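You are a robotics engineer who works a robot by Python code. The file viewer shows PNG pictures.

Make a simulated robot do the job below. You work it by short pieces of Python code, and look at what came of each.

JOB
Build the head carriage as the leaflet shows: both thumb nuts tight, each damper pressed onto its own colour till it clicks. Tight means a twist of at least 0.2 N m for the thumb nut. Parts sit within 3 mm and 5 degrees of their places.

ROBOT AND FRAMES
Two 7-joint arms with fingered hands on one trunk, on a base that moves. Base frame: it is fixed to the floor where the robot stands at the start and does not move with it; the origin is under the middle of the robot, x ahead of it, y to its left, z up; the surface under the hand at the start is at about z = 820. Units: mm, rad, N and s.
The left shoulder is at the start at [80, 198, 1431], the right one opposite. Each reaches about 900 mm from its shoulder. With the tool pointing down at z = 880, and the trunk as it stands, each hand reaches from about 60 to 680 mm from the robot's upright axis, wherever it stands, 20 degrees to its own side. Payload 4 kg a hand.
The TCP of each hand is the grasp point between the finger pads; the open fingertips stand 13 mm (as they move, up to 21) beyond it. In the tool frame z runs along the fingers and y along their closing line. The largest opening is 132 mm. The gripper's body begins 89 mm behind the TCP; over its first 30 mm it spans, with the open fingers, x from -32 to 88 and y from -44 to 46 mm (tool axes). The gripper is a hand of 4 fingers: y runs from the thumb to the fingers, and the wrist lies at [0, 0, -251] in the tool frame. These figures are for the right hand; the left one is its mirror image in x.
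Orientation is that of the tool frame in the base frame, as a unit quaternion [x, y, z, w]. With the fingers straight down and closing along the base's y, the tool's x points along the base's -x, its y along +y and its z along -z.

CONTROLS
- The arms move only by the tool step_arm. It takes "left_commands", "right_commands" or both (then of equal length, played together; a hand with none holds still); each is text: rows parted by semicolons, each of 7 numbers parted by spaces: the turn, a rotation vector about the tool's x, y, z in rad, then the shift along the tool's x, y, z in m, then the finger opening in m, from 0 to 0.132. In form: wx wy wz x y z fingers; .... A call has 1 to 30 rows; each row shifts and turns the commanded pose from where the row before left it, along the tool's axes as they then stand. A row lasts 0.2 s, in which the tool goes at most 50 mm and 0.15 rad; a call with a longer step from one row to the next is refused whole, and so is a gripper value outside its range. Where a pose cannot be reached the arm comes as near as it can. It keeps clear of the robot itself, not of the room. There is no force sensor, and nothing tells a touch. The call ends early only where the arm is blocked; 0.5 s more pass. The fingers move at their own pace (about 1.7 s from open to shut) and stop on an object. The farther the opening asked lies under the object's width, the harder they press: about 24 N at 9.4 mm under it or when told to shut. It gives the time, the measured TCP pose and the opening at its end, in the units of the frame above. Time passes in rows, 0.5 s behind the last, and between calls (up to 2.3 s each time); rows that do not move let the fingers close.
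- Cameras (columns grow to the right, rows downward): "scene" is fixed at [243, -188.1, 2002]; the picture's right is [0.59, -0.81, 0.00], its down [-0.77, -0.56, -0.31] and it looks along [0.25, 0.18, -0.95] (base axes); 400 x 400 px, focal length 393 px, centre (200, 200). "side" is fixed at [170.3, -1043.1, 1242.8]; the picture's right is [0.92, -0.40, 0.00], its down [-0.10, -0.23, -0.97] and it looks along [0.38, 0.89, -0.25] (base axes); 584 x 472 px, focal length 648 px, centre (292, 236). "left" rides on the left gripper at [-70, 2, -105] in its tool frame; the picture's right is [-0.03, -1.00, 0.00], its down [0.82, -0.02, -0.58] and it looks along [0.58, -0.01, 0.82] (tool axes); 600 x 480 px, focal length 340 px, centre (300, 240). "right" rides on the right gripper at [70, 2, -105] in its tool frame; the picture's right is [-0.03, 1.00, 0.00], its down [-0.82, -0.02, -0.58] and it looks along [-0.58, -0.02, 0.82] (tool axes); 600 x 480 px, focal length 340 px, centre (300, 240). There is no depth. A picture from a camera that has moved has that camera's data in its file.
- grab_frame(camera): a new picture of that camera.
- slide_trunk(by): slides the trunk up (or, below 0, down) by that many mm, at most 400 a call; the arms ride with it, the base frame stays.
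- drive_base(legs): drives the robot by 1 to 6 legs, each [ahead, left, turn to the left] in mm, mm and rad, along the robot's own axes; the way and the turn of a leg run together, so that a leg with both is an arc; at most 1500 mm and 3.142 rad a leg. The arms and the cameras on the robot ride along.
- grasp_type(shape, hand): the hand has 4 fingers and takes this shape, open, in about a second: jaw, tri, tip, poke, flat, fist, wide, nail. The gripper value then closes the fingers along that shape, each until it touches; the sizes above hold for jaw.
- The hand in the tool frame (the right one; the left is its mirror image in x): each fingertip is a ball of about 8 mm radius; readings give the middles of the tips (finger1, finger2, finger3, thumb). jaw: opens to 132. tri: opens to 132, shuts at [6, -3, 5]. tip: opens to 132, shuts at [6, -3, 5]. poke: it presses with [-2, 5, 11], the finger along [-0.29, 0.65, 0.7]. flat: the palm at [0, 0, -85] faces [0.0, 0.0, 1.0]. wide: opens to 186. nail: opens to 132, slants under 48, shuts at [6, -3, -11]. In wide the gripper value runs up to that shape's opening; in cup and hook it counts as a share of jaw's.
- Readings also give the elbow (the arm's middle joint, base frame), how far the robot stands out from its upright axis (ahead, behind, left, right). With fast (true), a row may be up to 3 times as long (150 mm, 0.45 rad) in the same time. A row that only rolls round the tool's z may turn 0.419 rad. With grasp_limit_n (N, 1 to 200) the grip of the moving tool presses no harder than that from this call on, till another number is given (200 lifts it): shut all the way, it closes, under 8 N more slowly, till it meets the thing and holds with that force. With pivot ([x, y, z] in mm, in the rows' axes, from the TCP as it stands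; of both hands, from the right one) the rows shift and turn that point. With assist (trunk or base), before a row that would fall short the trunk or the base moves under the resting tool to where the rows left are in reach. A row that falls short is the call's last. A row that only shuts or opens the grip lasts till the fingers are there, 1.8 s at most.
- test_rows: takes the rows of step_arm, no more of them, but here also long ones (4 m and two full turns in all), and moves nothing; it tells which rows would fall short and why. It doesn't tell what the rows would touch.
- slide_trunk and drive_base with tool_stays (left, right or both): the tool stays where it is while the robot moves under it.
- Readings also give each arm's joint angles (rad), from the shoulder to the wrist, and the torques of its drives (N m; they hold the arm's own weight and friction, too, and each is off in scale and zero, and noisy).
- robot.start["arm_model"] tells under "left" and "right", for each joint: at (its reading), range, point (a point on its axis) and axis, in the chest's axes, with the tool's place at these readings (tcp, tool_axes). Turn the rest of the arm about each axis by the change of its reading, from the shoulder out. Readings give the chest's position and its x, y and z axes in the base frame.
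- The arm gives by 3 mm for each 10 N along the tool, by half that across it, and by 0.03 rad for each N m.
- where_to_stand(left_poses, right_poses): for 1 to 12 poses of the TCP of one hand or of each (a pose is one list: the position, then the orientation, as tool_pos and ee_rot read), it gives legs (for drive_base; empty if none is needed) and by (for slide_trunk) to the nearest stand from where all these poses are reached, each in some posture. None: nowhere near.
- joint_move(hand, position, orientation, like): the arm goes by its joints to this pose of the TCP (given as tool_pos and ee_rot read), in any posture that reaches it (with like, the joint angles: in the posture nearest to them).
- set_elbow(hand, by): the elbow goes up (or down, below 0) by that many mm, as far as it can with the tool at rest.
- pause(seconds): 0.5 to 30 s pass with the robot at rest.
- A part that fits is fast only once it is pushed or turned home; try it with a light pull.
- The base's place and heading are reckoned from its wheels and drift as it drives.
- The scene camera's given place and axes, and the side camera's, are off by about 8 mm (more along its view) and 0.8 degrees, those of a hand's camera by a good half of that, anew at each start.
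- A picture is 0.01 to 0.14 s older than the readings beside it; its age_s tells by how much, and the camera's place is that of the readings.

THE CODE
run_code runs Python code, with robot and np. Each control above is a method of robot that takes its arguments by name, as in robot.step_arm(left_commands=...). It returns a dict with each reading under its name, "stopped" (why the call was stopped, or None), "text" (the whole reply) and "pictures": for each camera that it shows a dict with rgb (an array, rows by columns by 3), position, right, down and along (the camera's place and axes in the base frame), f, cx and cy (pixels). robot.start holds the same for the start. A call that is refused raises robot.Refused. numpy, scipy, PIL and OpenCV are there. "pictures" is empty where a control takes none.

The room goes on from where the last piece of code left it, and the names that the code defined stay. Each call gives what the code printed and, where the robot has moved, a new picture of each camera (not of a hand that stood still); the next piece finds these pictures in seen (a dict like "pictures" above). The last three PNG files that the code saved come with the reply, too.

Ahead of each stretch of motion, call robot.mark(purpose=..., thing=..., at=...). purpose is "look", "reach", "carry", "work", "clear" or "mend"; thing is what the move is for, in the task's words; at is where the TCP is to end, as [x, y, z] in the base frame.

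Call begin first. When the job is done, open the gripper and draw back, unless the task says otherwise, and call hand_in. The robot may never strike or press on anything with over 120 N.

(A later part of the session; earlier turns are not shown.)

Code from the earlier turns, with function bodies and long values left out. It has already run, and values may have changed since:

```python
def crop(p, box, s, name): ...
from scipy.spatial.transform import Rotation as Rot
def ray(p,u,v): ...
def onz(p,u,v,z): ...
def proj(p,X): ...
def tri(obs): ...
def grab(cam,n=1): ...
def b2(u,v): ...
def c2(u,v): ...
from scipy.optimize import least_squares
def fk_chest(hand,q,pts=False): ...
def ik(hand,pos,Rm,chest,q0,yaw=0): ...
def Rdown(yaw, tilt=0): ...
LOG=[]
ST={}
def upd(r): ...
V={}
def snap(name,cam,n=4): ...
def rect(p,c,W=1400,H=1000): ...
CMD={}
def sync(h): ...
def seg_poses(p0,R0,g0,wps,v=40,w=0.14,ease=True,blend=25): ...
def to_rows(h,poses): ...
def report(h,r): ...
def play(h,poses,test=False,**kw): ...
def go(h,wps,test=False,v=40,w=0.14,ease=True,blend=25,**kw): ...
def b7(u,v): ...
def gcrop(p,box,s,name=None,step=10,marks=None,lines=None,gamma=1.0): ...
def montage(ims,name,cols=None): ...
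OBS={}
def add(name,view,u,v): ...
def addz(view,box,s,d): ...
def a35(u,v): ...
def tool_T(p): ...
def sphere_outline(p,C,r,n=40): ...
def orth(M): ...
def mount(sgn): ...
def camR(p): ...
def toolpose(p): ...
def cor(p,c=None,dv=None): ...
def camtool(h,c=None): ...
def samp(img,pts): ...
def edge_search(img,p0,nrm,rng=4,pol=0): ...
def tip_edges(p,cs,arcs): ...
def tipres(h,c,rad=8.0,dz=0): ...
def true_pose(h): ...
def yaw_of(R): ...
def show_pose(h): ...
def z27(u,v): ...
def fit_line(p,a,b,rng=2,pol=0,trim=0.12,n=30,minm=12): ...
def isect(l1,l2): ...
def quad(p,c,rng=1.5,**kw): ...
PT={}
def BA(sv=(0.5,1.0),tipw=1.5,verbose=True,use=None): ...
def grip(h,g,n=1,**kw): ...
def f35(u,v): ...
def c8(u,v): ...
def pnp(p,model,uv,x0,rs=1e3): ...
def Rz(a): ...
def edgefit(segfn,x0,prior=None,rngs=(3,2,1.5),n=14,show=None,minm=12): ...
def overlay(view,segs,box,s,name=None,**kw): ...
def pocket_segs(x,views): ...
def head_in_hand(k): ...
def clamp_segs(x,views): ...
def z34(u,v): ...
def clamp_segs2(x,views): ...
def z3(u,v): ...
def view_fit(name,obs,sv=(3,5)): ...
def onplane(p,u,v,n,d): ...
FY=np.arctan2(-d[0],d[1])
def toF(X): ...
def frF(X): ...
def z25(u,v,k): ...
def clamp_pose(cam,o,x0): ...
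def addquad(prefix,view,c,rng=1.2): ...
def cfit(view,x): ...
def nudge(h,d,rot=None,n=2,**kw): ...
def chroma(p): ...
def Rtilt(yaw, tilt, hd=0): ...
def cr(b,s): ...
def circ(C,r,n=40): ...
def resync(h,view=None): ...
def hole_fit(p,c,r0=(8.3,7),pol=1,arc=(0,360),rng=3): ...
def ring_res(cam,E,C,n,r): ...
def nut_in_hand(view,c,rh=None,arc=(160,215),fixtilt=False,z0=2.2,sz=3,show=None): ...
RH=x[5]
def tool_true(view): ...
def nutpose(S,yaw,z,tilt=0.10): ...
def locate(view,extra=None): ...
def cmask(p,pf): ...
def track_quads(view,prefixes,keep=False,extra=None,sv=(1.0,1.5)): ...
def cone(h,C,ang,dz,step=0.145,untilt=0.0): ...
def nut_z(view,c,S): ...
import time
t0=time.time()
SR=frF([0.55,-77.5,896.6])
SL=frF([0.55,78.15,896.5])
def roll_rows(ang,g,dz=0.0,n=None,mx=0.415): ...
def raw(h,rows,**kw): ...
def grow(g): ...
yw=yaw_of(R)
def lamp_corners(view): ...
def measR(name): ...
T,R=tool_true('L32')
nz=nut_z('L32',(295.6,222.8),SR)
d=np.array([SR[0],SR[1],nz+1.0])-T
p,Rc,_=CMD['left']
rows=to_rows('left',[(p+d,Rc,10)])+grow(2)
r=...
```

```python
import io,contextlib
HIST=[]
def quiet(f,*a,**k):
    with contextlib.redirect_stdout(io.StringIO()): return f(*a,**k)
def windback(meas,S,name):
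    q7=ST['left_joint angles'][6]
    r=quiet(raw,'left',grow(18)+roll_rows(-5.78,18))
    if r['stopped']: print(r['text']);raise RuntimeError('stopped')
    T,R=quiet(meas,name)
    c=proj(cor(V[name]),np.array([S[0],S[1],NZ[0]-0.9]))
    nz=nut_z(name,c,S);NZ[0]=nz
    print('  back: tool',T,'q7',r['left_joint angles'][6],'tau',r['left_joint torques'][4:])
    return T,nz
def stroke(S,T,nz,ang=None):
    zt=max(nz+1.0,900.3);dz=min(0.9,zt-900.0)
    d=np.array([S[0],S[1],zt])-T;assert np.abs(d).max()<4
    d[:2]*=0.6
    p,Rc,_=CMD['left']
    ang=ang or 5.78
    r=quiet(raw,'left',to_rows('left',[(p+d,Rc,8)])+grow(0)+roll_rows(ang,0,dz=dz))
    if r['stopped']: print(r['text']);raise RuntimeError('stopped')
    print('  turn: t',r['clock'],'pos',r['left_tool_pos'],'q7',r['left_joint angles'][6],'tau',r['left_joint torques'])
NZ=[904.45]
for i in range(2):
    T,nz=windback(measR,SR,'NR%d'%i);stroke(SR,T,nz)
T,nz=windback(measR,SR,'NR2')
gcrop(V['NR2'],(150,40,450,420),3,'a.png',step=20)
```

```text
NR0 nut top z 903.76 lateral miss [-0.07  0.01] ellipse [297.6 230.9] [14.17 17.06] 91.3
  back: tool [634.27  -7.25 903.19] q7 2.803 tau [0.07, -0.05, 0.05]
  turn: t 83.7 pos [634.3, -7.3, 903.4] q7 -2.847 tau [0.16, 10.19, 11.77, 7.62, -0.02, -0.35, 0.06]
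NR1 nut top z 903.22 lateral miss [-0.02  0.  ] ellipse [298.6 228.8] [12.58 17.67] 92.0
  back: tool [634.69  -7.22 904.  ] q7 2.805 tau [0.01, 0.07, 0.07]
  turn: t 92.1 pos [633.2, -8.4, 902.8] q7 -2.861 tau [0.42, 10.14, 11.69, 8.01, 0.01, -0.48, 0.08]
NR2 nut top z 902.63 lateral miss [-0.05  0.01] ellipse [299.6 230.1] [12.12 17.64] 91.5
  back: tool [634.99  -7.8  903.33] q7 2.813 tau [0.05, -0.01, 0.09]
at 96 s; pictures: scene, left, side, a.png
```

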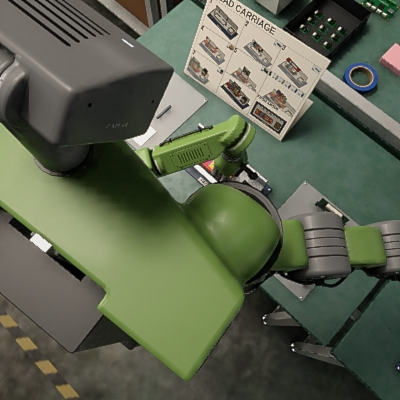

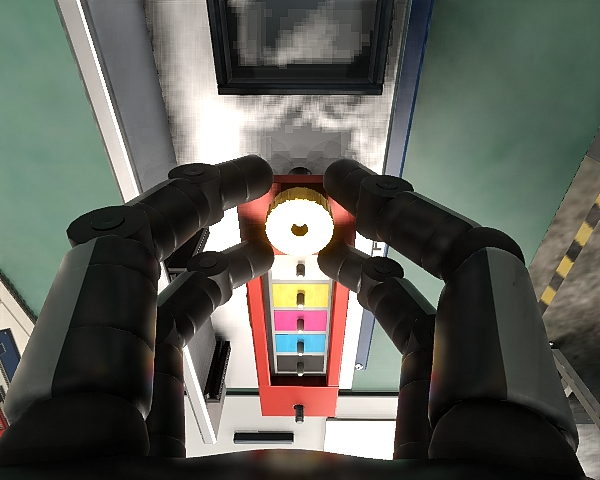

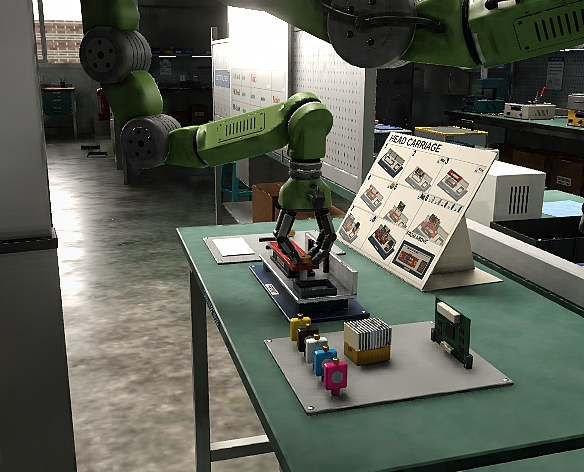

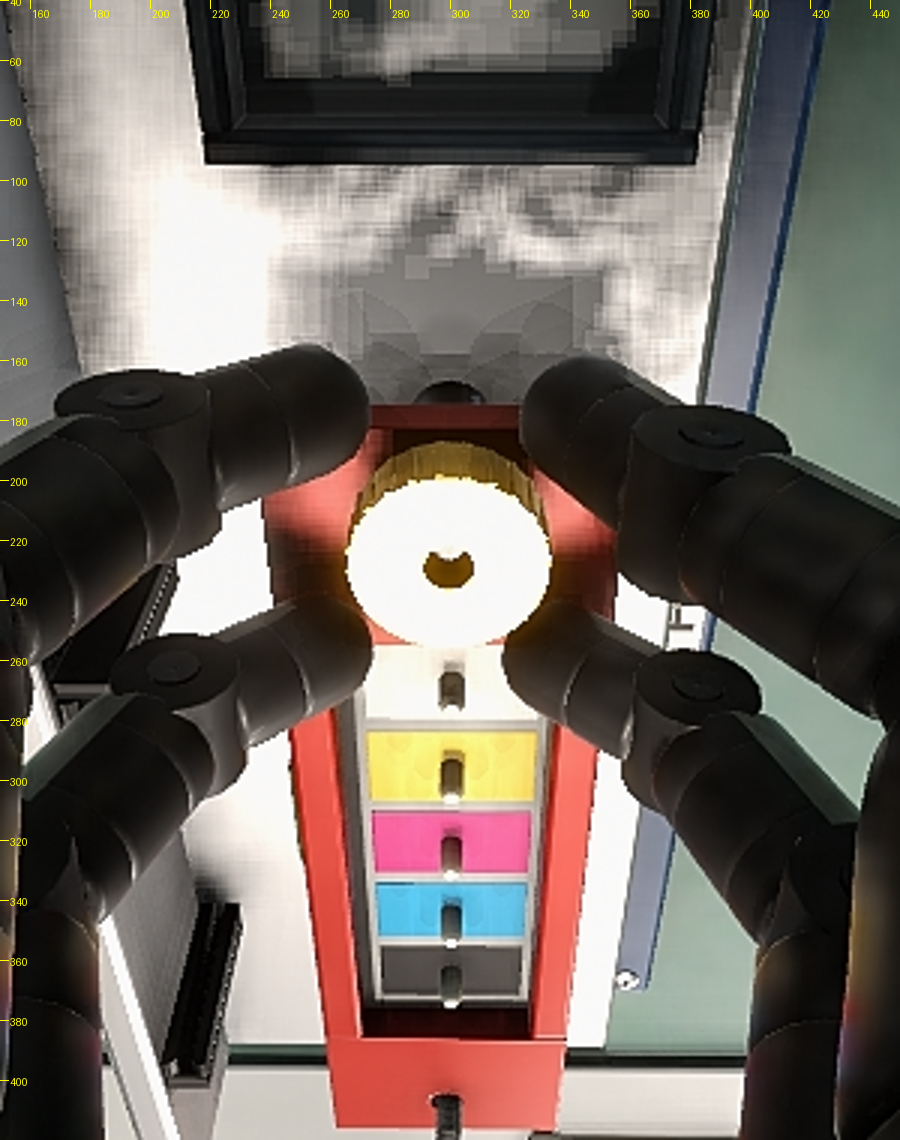

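```python
def nut_z(view,c,S,z0=None):
    p=V[view];cam=cor(p);img=p['rgb'].astype(float);z=z0 or NZ[0]-0.5
    o=cam['position'];a0=np.arctan2(o[1]-S[1],o[0]-S[0])
    for rng in(3,1.5):
        E=[]
        for a in a0+np.radians(np.linspace(-50,50,31)):
            P0=np.array([S[0]+13*np.cos(a),S[1]+13*np.sin(a),z]);P1=P0-[np.cos(a),np.sin(a),0]
            u,w=proj(cam,np.array([P0,P1]));n=(w-u)/np.linalg.norm(w-u);e,m=edge_search(img,u,n,rng,0)
            if m>15:E.append(e)
        E=np.array(E)
        z=least_squares(lambda x:ring_res(cam,E,np.array([S[0],S[1],x[0]]),np.array([0,0,1.]),13)/0.15,[z],loss='soft_l1').x[0]
    print(view,'nut top z %.2f'%z,len(E),'yaw %.3f'%yaw_of(tool_true(view)[1]));return z
for k,z in(('L32',904.5),('NR0',903.6),('NR1',902.7),('NR2',901.8)): nz=nut_z(k,None,SR,z)
NZ[0]=nz
for i in range(3,6):
    stroke(SR,T,nz);T,nz=windback(measR,SR,'NR%d'%i)
gcrop(V['NR5'],(200,130,400,330),5,'a.png',step=20)
gcrop(snap('D4','side',6),(270,215,340,285),13,'b.png',gamma=0.7)
```

```text
L32 nut top z 904.04 31 yaw -1.810
NR0 nut top z 903.38 31 yaw -1.731
NR1 nut top z 902.34 31 yaw -1.728
NR2 nut top z 901.78 31 yaw -1.727
  turn: t 100.2 pos [633.1, -8.7, 901.9] q7 -2.843 tau [0.56, 10.55, 11.49, 7.61, 0.02, -0.44, 0.03]
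NR3 nut top z 900.74 31 yaw -1.732
  back: tool [634.07  -8.25 902.68] q7 2.82 tau [0.0, 0.19, 0.09]
  turn: t 108.6 pos [634.4, -7.5, 901.8] q7 -2.857 tau [0.34, 6.95, 9.28, 6.05, -0.17, -0.2, -0.02]
NR4 nut top z 900.77 31 yaw -1.744
  back: tool [636.72  -9.11 902.29] q7 2.805 tau [0.85, 1.53, 0.16]
  turn: t 116.6 pos [635.0, -8.8, 900.5] q7 -2.85 tau [-0.25, 6.03, 7.31, 4.63, 0.48, 0.63, -0.03]
NR5 nut top z 900.71 31 yaw -1.744
  back: tool [635.53  -8.77 902.25] q7 2.812 tau [1.1, 1.8, 0.25]
at 121 s; pictures: scene, side, a.png, b.png
```

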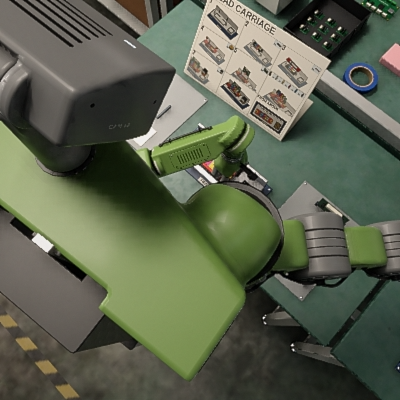

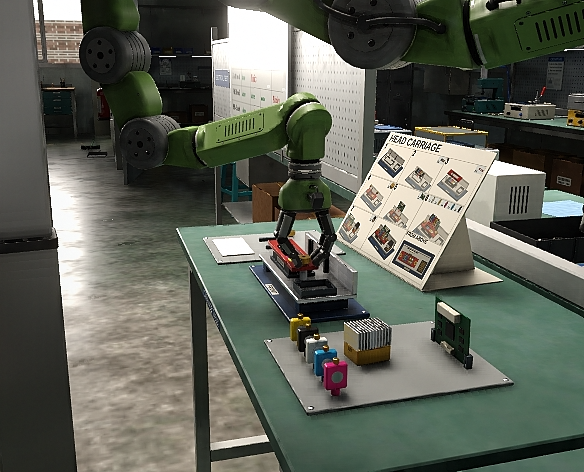

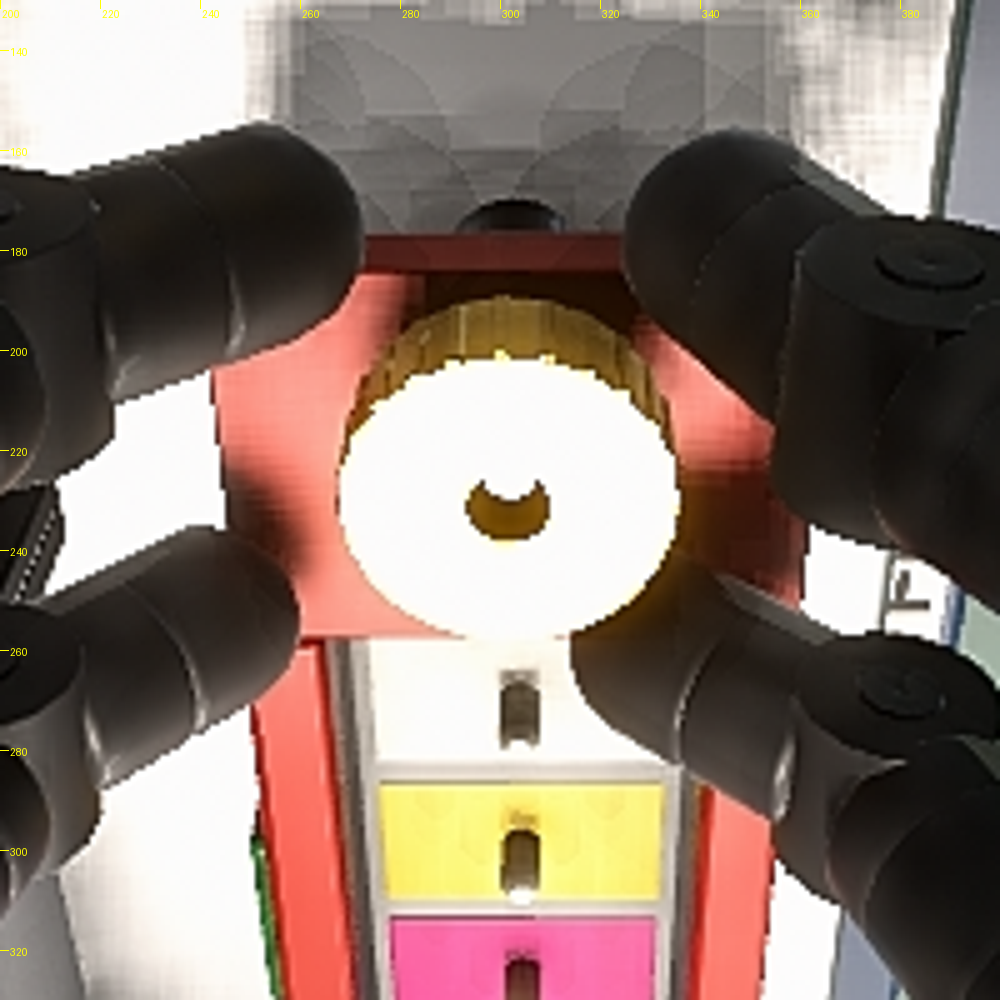

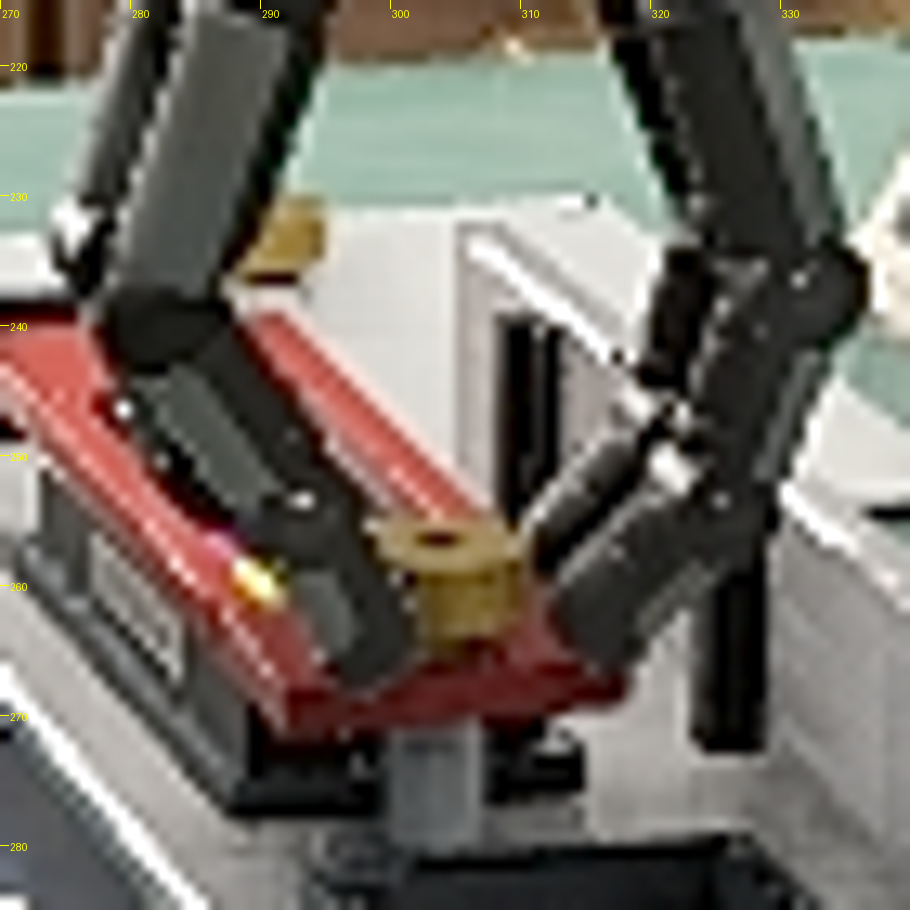

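```python
print('cmd',CMD['left'][0],'true',tool_true('NR5')[0],ST['left_fingertips'])
for l in LOG[-14:]: print(l['clock'],l['left_tool_pos'],l['left_gripper_width'],l['left_joint torques'],l['left_fingertips'])
ims=[]
for k in('NR1','NR2','NR3','NR4','NR5'):
    c=cor(V[k]);m=proj(c,np.array([frF([x,90,z]) for x in(-24.4,26.6) for z in(886.3,891.3)]+[SL]))
    ims.append(gcrop(V[k],(245,360,355,450),4.5,marks=m))
montage(ims,'a.png',3)
montage([gcrop(V[k],(255,170,345,270),5.5,gamma=0.8) for k in('NR1','NR2','NR3','NR4','NR5')],'b.png',3)
S1=snap('S1','scene',6);gcrop(S1,(140,60,260,190),8,'c.png')
```

```text
cmd [631.58  -7.35 897.62] true [635.53  -8.77 902.25] [[-17.7, 16.8, 4.9], [18.0, 23.4, 5.5], [18.4, -16.0, 5.2], [-18.7, -17.1, 5.4]]
66.2 [635.4, -6.7, 905.5] 0.0 [0.43, 8.27, 11.51, 7.89, -0.53, 0.43, 0.06] [[-18.3, 0.3, 3.6], [18.0, 1.0, 3.0], [18.9, -4.1, 5.0], [-18.5, -5.4, 4.7]]
70.5 [634.3, -6.3, 908.3] 19.7 [0.47, 9.76, 8.73, 6.84, 0.17, -0.07, 0.11] [[-18.4, 16.4, 4.6], [17.8, 16.3, 5.2], [17.1, -16.5, 4.5], [-18.7, -17.0, 4.6]]
74.8 [634.4, -8.6, 903.5] 0.0 [1.14, 9.22, 11.15, 7.21, -0.51, -0.76, 0.02] [[-17.7, 4.5, 3.9], [18.8, 2.9, 2.6], [18.8, -2.6, 5.3], [-19.6, -1.6, 3.6]]
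78.8 [634.8, -8.3, 903.1] 19.6 [0.01, 9.87, 9.06, 6.92, 0.07, -0.05, 0.05] [[-17.8, 17.3, 4.4], [17.9, 17.3, 4.9], [17.6, -16.5, 4.9], [-17.9, -16.2, 5.3]]
83.7 [634.3, -7.3, 903.4] 0.0 [0.16, 10.19, 11.77, 7.62, -0.02, -0.35, 0.06] [[-17.6, 7.8, 5.8], [18.0, 4.6, 4.3], [18.8, -5.6, 5.3], [-18.8, -2.3, 4.0]]
87.8 [635.8, -7.6, 903.6] 18.6 [0.6, 10.4, 9.03, 6.59, 0.01, 0.07, 0.07] [[-18.4, 17.1, 6.0], [18.1, 17.0, 4.9], [18.5, -16.7, 5.1], [-19.4, -16.4, 5.4]]
92.1 [633.2, -8.4, 902.8] 0.0 [0.42, 10.14, 11.69, 8.01, 0.01, -0.48, 0.08] [[-18.5, 6.2, 4.1], [18.6, 4.2, 4.5], [18.0, -6.3, 4.6], [-18.9, -3.6, 4.4]]
96.2 [635.8, -7.9, 902.3] 18.9 [0.2, 9.46, 9.09, 7.2, 0.05, -0.01, 0.09] [[-18.4, 16.6, 4.3], [18.1, 16.7, 4.0], [18.5, -17.1, 4.3], [-18.4, -17.2, 4.6]]
100.2 [633.1, -8.7, 901.9] 0.1 [0.56, 10.55, 11.49, 7.61, 0.02, -0.44, 0.03] [[-18.5, 5.4, 3.1], [19.0, 1.8, 2.5], [18.1, -4.0, 3.5], [-18.8, -1.0, 3.3]]
104.3 [634.7, -9.0, 902.1] 19.7 [-0.12, 7.49, 6.67, 5.43, 0.0, 0.19, 0.09] [[-17.7, 17.2, 4.7], [18.1, 16.8, 4.9], [18.1, -15.4, 5.0], [-19.1, -17.0, 4.6]]
108.6 [634.4, -7.5, 901.8] 0.0 [0.34, 6.95, 9.28, 6.05, -0.17, -0.2, -0.02] [[-17.8, 4.5, 3.0], [18.0, 2.1, 4.3], [18.2, -4.2, 4.0], [-18.4, -2.3, 3.9]]
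112.7 [637.5, -8.9, 903.2] 17.5 [-1.23, 3.9, 5.06, 4.05, 0.85, 1.53, 0.16] [[-17.9, 18.3, 6.0], [17.1, 22.9, 5.3], [17.8, -15.2, 5.4], [-19.3, -17.9, 5.8]]
116.6 [635.0, -8.8, 900.5] 0.0 [-0.25, 6.03, 7.31, 4.63, 0.48, 0.63, -0.03] [[-17.6, 4.2, 4.1], [17.2, 4.7, 1.2], [17.5, -2.1, 2.8], [-19.1, -1.8, 3.0]]
120.7 [635.8, -9.5, 901.9] 17.8 [-0.78, 2.4, 2.98, 2.82, 1.1, 1.8, 0.25] [[-17.7, 16.8, 4.9], [18.0, 23.4, 5.5], [18.4, -16.0, 5.2], [-18.7, -17.1, 5.4]]
at 121 s; pictures: a.png, b.png, c.png
```

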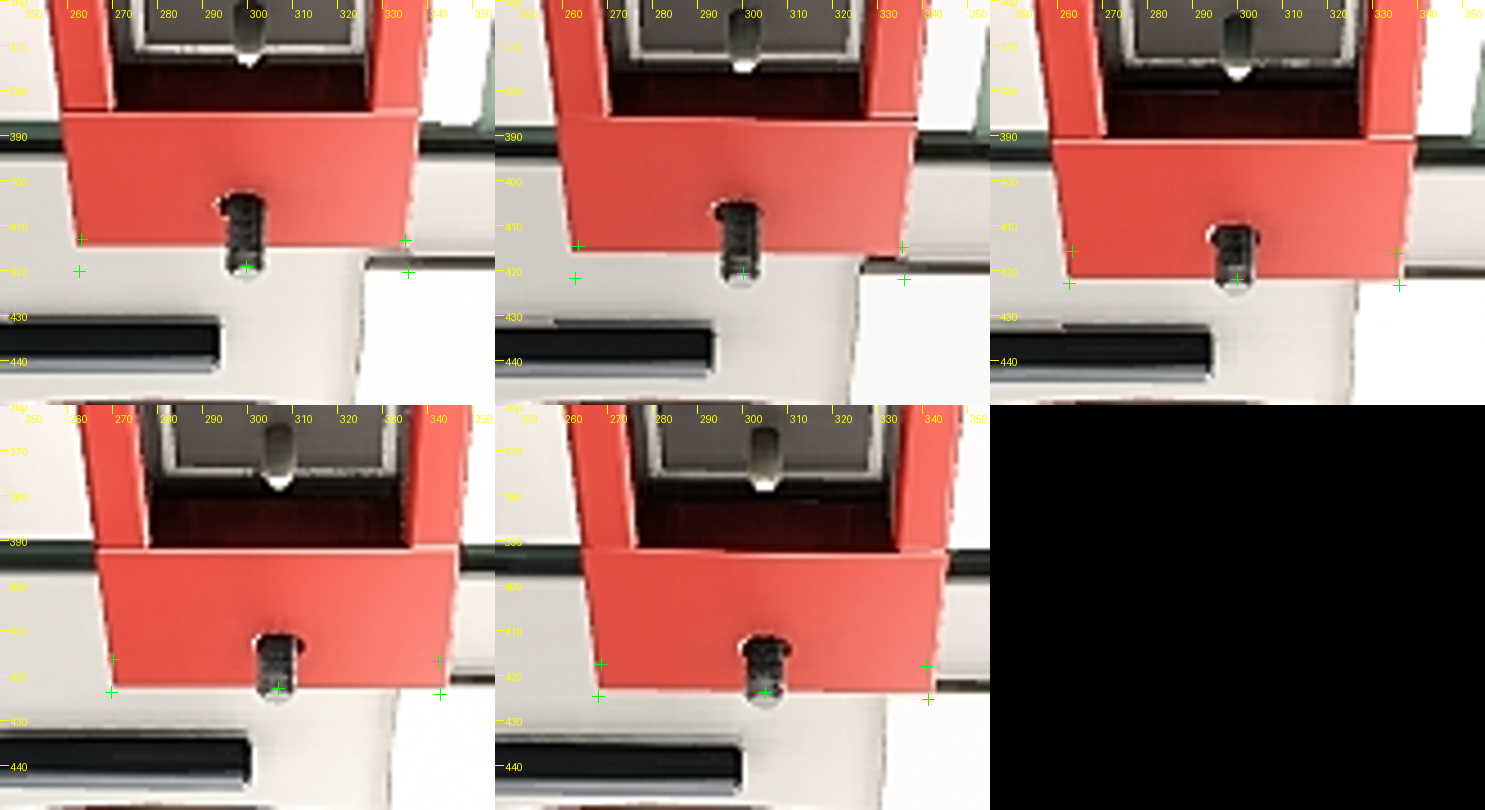

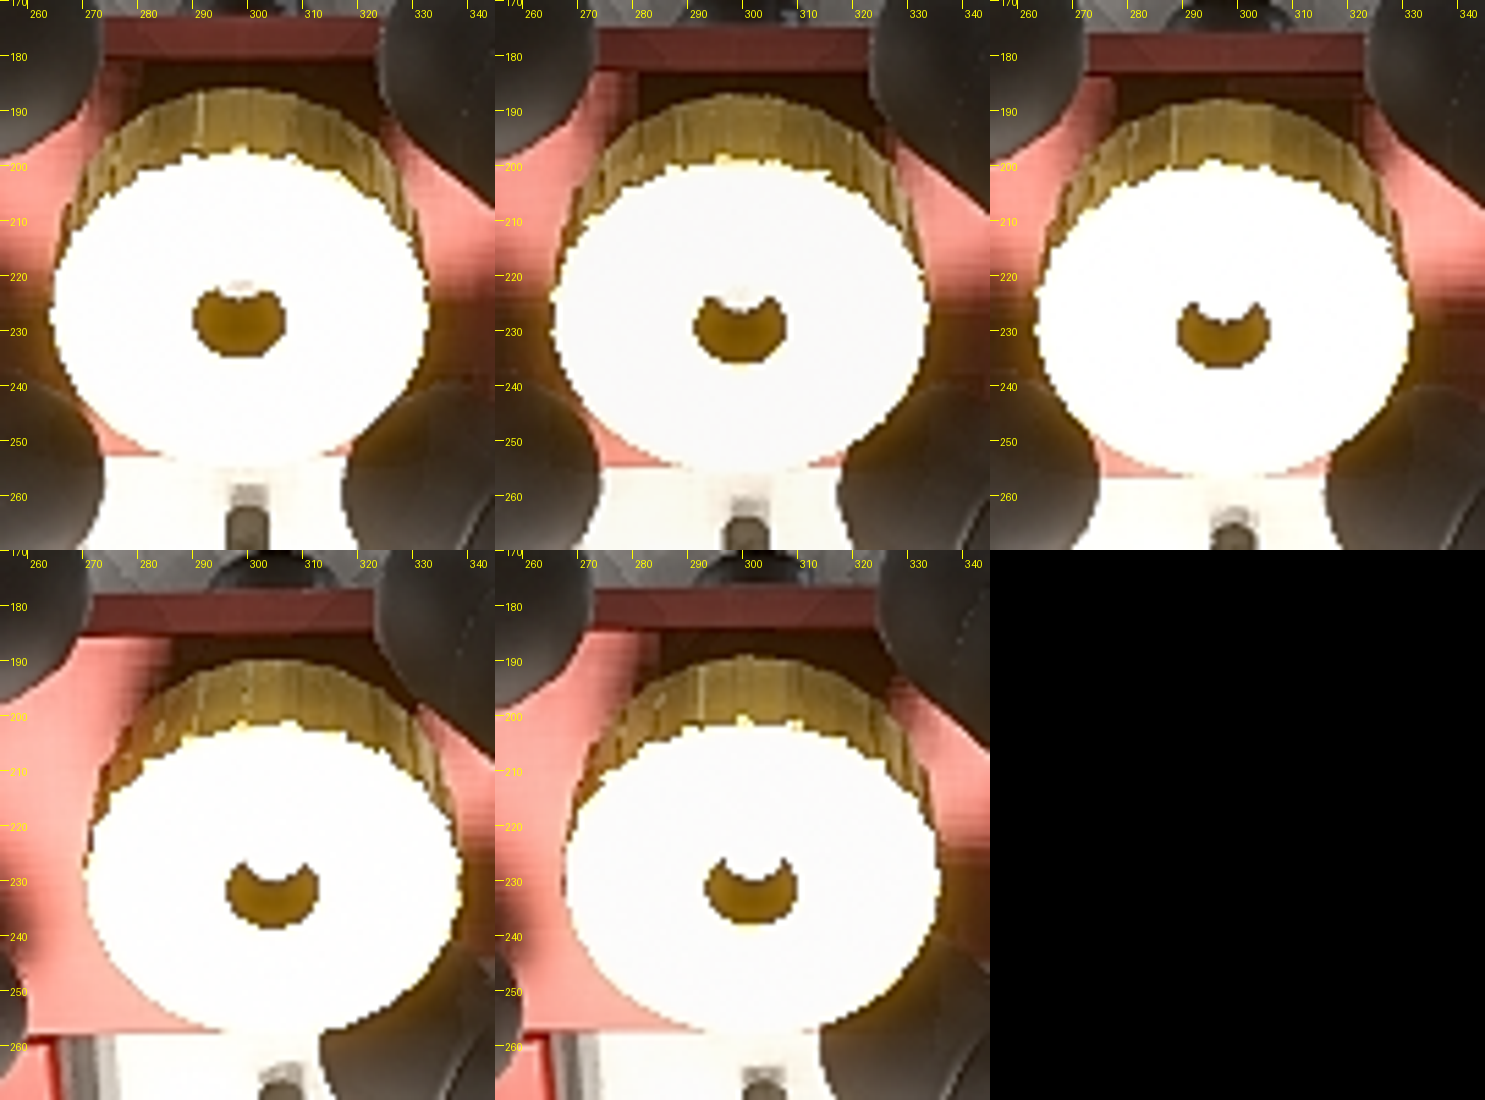

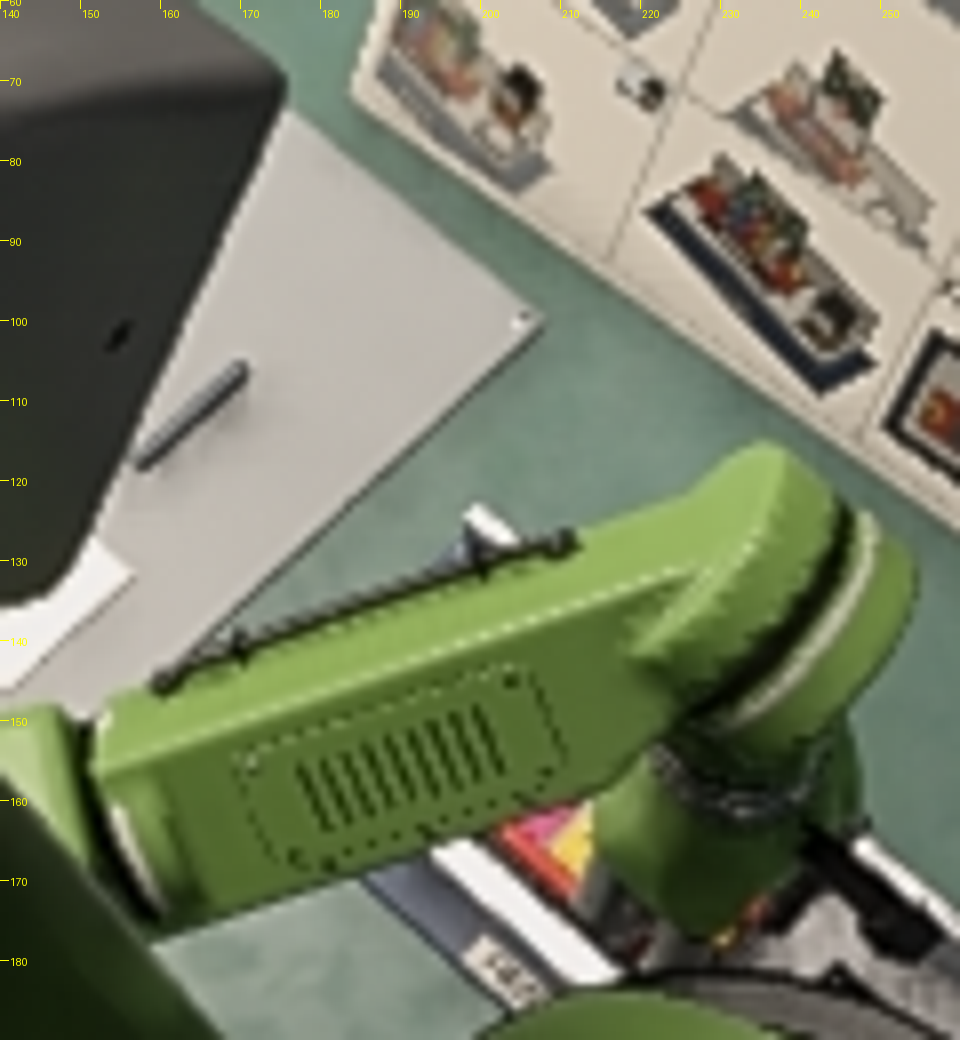

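```python
robot.mark(purpose='clear',thing='thumb nut',at=[634,-8,928])
p,R,_=CMD['left']
q0=np.array([633.8,-8.0,0])
play('left',[(q0+[0,0,z],R,g) for z,g in((901.5,20),(907,22),(917,22),(926,22),(929,22))])
show_pose('left');snap('L34','left',4)
resync('left')
robot.mark(purpose='reach',thing='second thumb nut',at=[779.6,397.8,841.7])
wp=[([700,150,935],Rdown(4.7),22),([772,375,915],Rdown(4.98),22),([779.6,397.8,866],Rdown(5.0),22,22)]
go('left',wp,test=True)
r=go('left',wp)
show_pose('left');print(r['left_fingertips'])
snap('L35','left',5)
gcrop(V['L35'],(150,80,450,340),4,'a.png',step=20,marks=proj(cor(V['L35']),PT['nut1'][None]))
gcrop(snap('D4','side',8),(255,220,335,290),13,'b.png',gamma=0.8)
```

```text
left t 122.2 pos [635.3  -8.1 929.6] err [ 1.5 -0.1  0.6] roterr(mrad) [-9.5  5.  -1.7] grip 22.0 stopped None
   q [-0.696, 0.0, 0.251, 1.679, 2.173, 2.494, 2.702] tau [0.0, 10.2, 8.82, 6.59, 0.05, 0.0, 0.1] chest z 1427.8
left true [633.81  -7.29 928.06] err [ 0.01  0.71 -0.94] rot err mrad [-7.32  3.8  -4.28] yaw -1.7347
every row is in reach
left fingertips at the last pose, as now bent (base frame): [[803.0, 387.0, 862.0], [792.0, 421.0, 863.0], [756.0, 410.0, 863.0], [766.0, 376.0, 862.0]]
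15 rows
left t 125.6 pos [779.8 398.3 868.1] err [0.2 0.5 2.1] roterr(mrad) [ 6.8  2.4 -3.8] grip 22.1 stopped None
   q [0.358, 0.319, 0.082, 1.257, 2.459, 2.03, 2.393] tau [-0.2, 13.26, 10.34, 7.18, 0.02, -0.06, 0.09] chest z 1428.0
left true [778.67 398.58 867.12] err [-0.93  0.78  1.12] rot err mrad [ 6.78 -1.46 -3.63] yaw -1.2868
[[-17.9, 19.3, 5.3], [18.0, 19.2, 5.4], [18.1, -18.3, 4.9], [-17.6, -19.5, 4.8]]
at 126 s; pictures: scene, left, side, a.png, b.png
```

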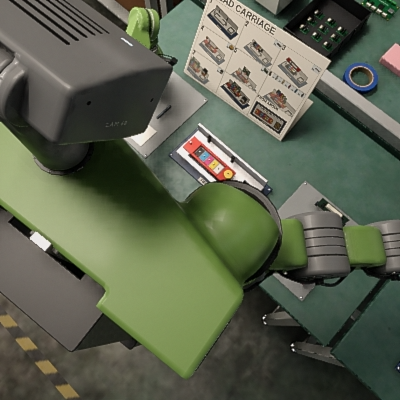

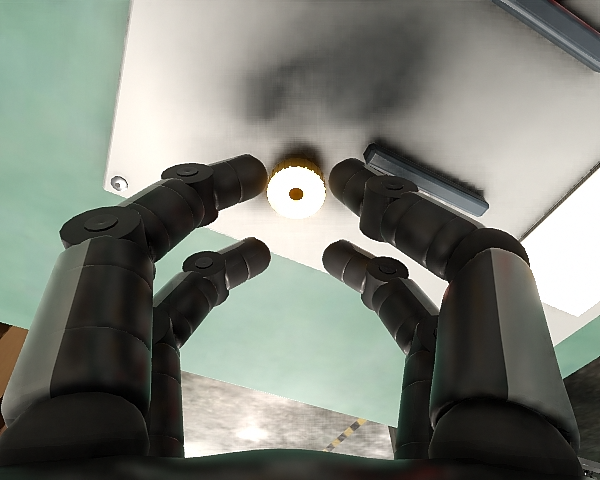

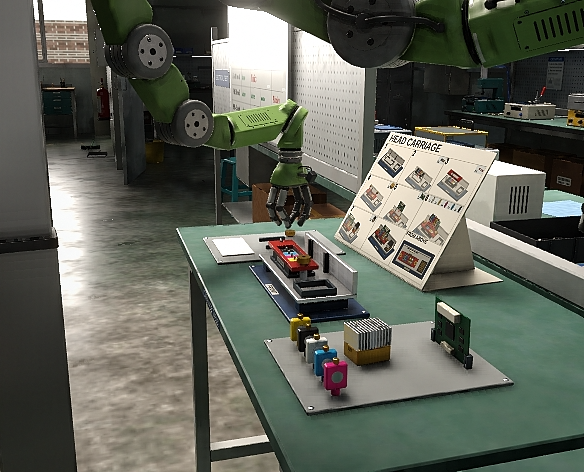

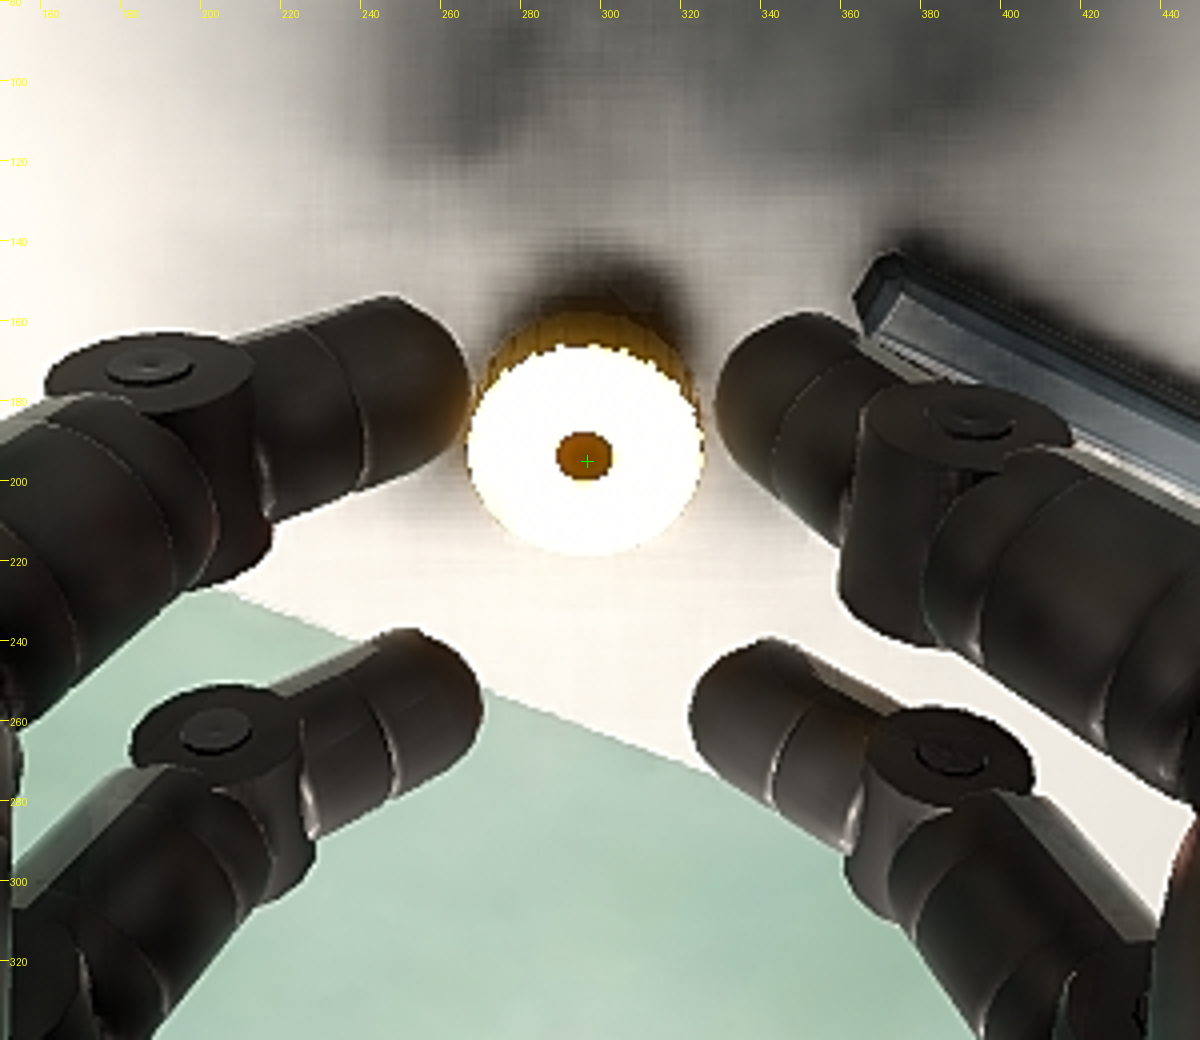

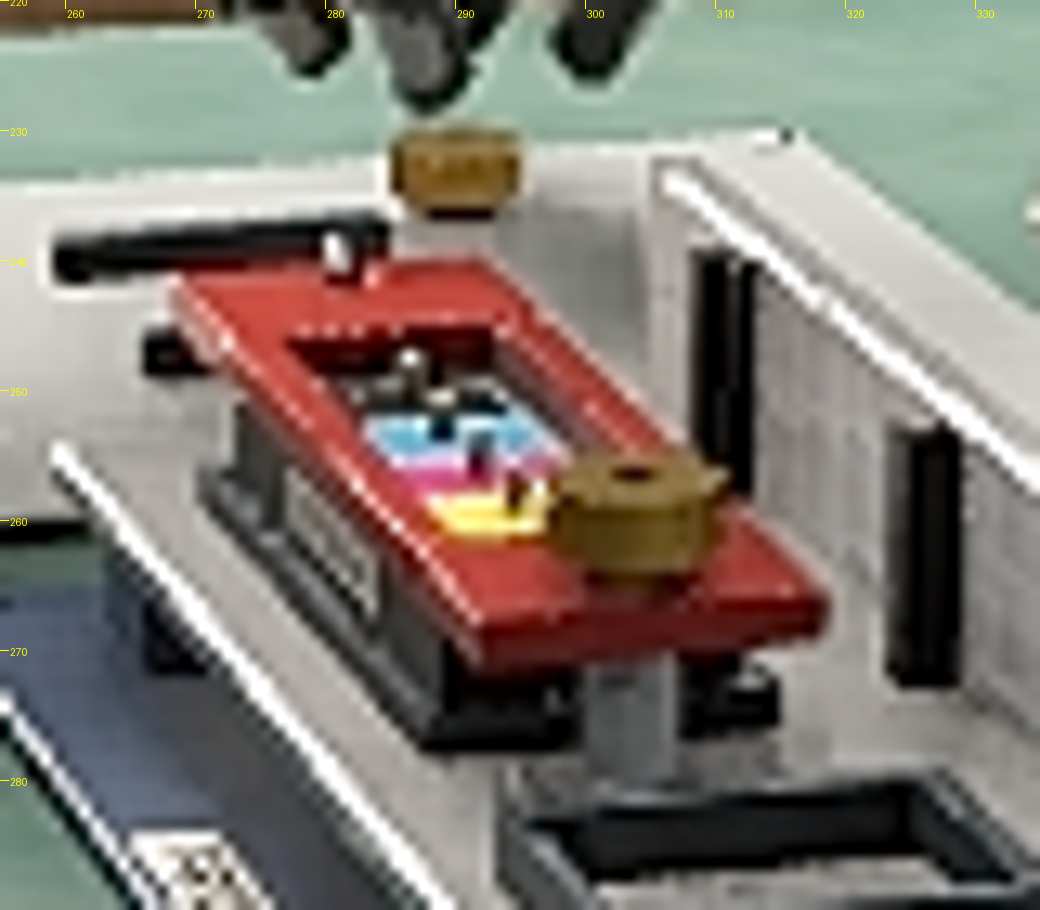

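```python
c=cor(V['L35']);nx=onz(c,150+585/4,80+456/4,840.1);print(nx,PT['nut1'])
resync('left')
g=np.array([nx[0],nx[1],841.6]);R=Rdown(5.2)
ps=seg_poses(*CMD['left'],[(g+[0,0,8],R,20,12),(g,R,20,7)])
r=play('left',ps+[(g,R,20),(g,R,0)],grasp_limit_n=13)
show_pose('left');print(r['left_fingertips'])
snap('L36','left',3)
robot.mark(purpose='carry',thing='second thumb nut',at=[652.9,147,906])
r=play('left',[(g+[0,0,z],R,0) for z in(3,10,20)])
print(r['left_fingertips'])
snap('L37','left',4)
for k in('L36','L37'): xn=nut_in_hand(k,(297,229),RH)
montage([gcrop(V[k],(230,160,370,300),5.5,gamma=0.8) for k in('L36','L37')],'a.png')
```

```text
[779.94 397.36 840.1 ] [779.49 397.91 840.04]
left t 128.2 pos [780.7 396.6 841.9] err [ 0.76 -0.76  0.3 ] roterr(mrad) [-1.4  5.5 -0.7] grip 0.2 stopped None
   q [0.356, 0.363, 0.024, 1.183, 2.525, 1.916, 2.66] tau [0.12, 14.65, 9.85, 7.06, 0.11, -0.08, 0.11] chest z 1428.0
left true [781.38 396.2  841.3 ] err [ 1.44 -1.16 -0.3 ] rot err mrad [-0.68  4.13  0.06] yaw -1.0831
[[-17.8, 5.8, 4.8], [18.1, 7.5, 3.8], [18.4, -5.7, 5.0], [-17.9, -5.9, 5.3]]
left t 129.3 pos [781.7 396.2 862.1] err [ 1.76 -1.16  0.5 ] roterr(mrad) [ 0.3  4.5 -0.7] grip 0.2 stopped None
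   q [0.356, 0.339, 0.065, 1.236, 2.477, 2.009, 2.611] tau [0.67, 14.35, 10.64, 7.05, -0.05, 0.06, 0.06] chest z 1428.0
[[-17.8, 5.8, 4.8], [17.8, 5.7, 4.1], [18.4, -5.7, 5.0], [-17.8, -3.9, 4.7]]
L36 top centre [-0.81  0.55  0.52] axis(mrad) [-7.28 -3.88] rh 3.247 ellipse [295.5 228. ] [14.12 17.  ] 93.1
L37 top centre [-0.67  0.54  0.65] axis(mrad) [4.73 4.59] rh 3.249 ellipse [295.5 228.1] [14.21 17.08] 90.5
at 129 s; pictures: scene, left, side, a.png
```

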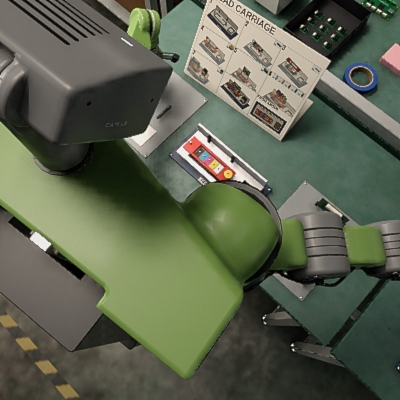

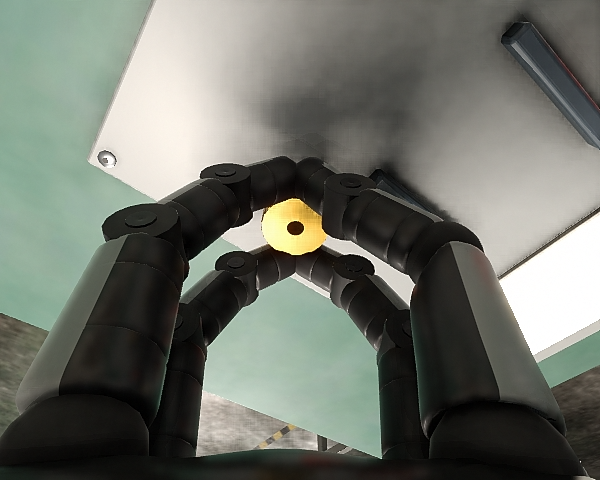

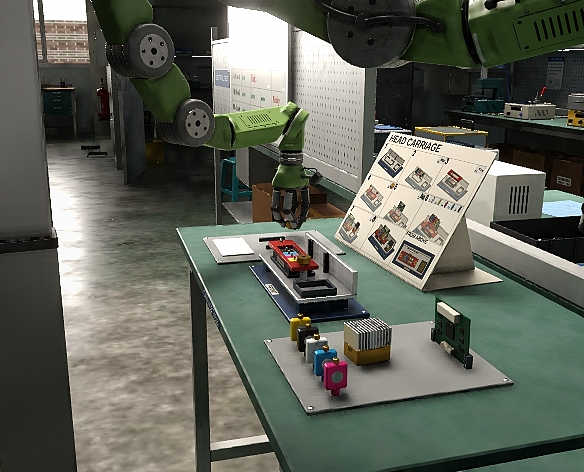

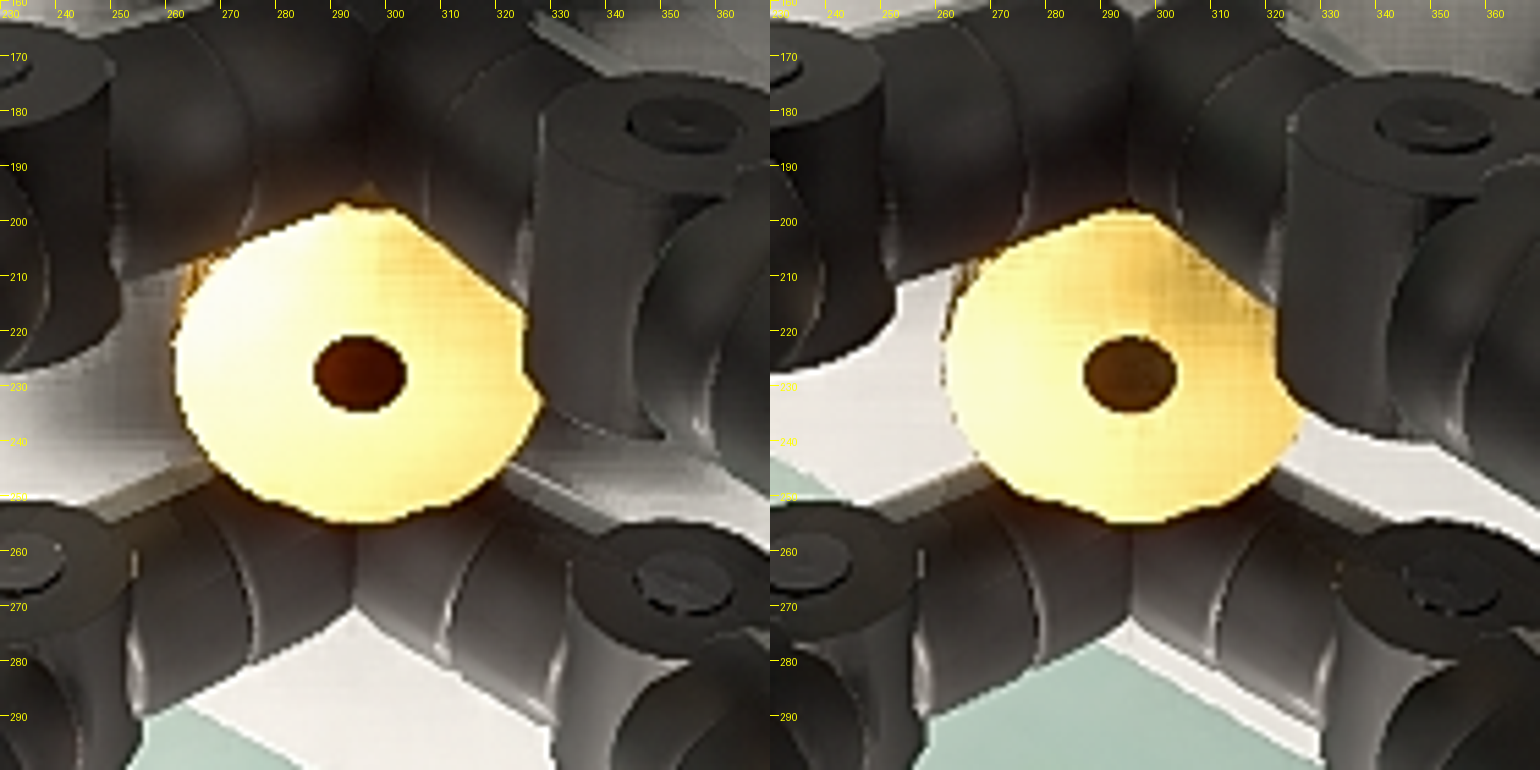

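```python
resync('left')
p0=CMD['left'][0];YL=4.98
wp=[(p0+[-12,-15,48],None,0,25),([690,230,932],Rdown(YL),0),([656,155,930],Rdown(YL),0),([SL[0],SL[1],915.5],Rdown(YL),0,12)]
r=go('left',wp)
show_pose('left');print(r['left_fingertips']);print([l for l in r['text'].split('\n') if 'allow' in l])
snap('L38','left',6)
xn=nut_in_hand('L38',(295.5,228),RH)
gcrop(V['L38'],(120,0,480,420),3,'a.png',step=20,marks=proj(cor(V['L38']),np.array([PT[j] for j in PT if j.startswith('h3') or j.startswith('fx') or j.startswith('trL') or j.startswith('pad')])))
```

```text
left t 132.0 pos [655.  147.  915.7] err [ 1.98 -0.    0.2 ] roterr(mrad) [ 2.  -4.   6.2] grip 0.2 stopped None
   q [-0.283, -0.175, 0.253, 1.84, 2.183, 2.464, 2.742] tau [0.57, 6.74, 8.3, 7.27, 0.11, -0.05, 0.05] chest z 1429.3
left true [655.47 148.24 918.13] err [2.45 1.24 2.63] rot err mrad [ 1.38 -3.17  5.63] yaw -1.2976
[[-17.8, 5.8, 4.8], [17.8, 5.7, 4.1], [18.4, -5.7, 5.0], [-18.3, -4.6, 4.5]]
["left joints allow a turn about the tool's z of: [5.934, -0.175]"]
L38 top centre [-0.75  0.53  0.61] axis(mrad) [-12.73  -2.32] rh 3.247 ellipse [295.5 228. ] [14.02 17.02] 92.4
at 132 s; pictures: scene, left, side, a.png
```

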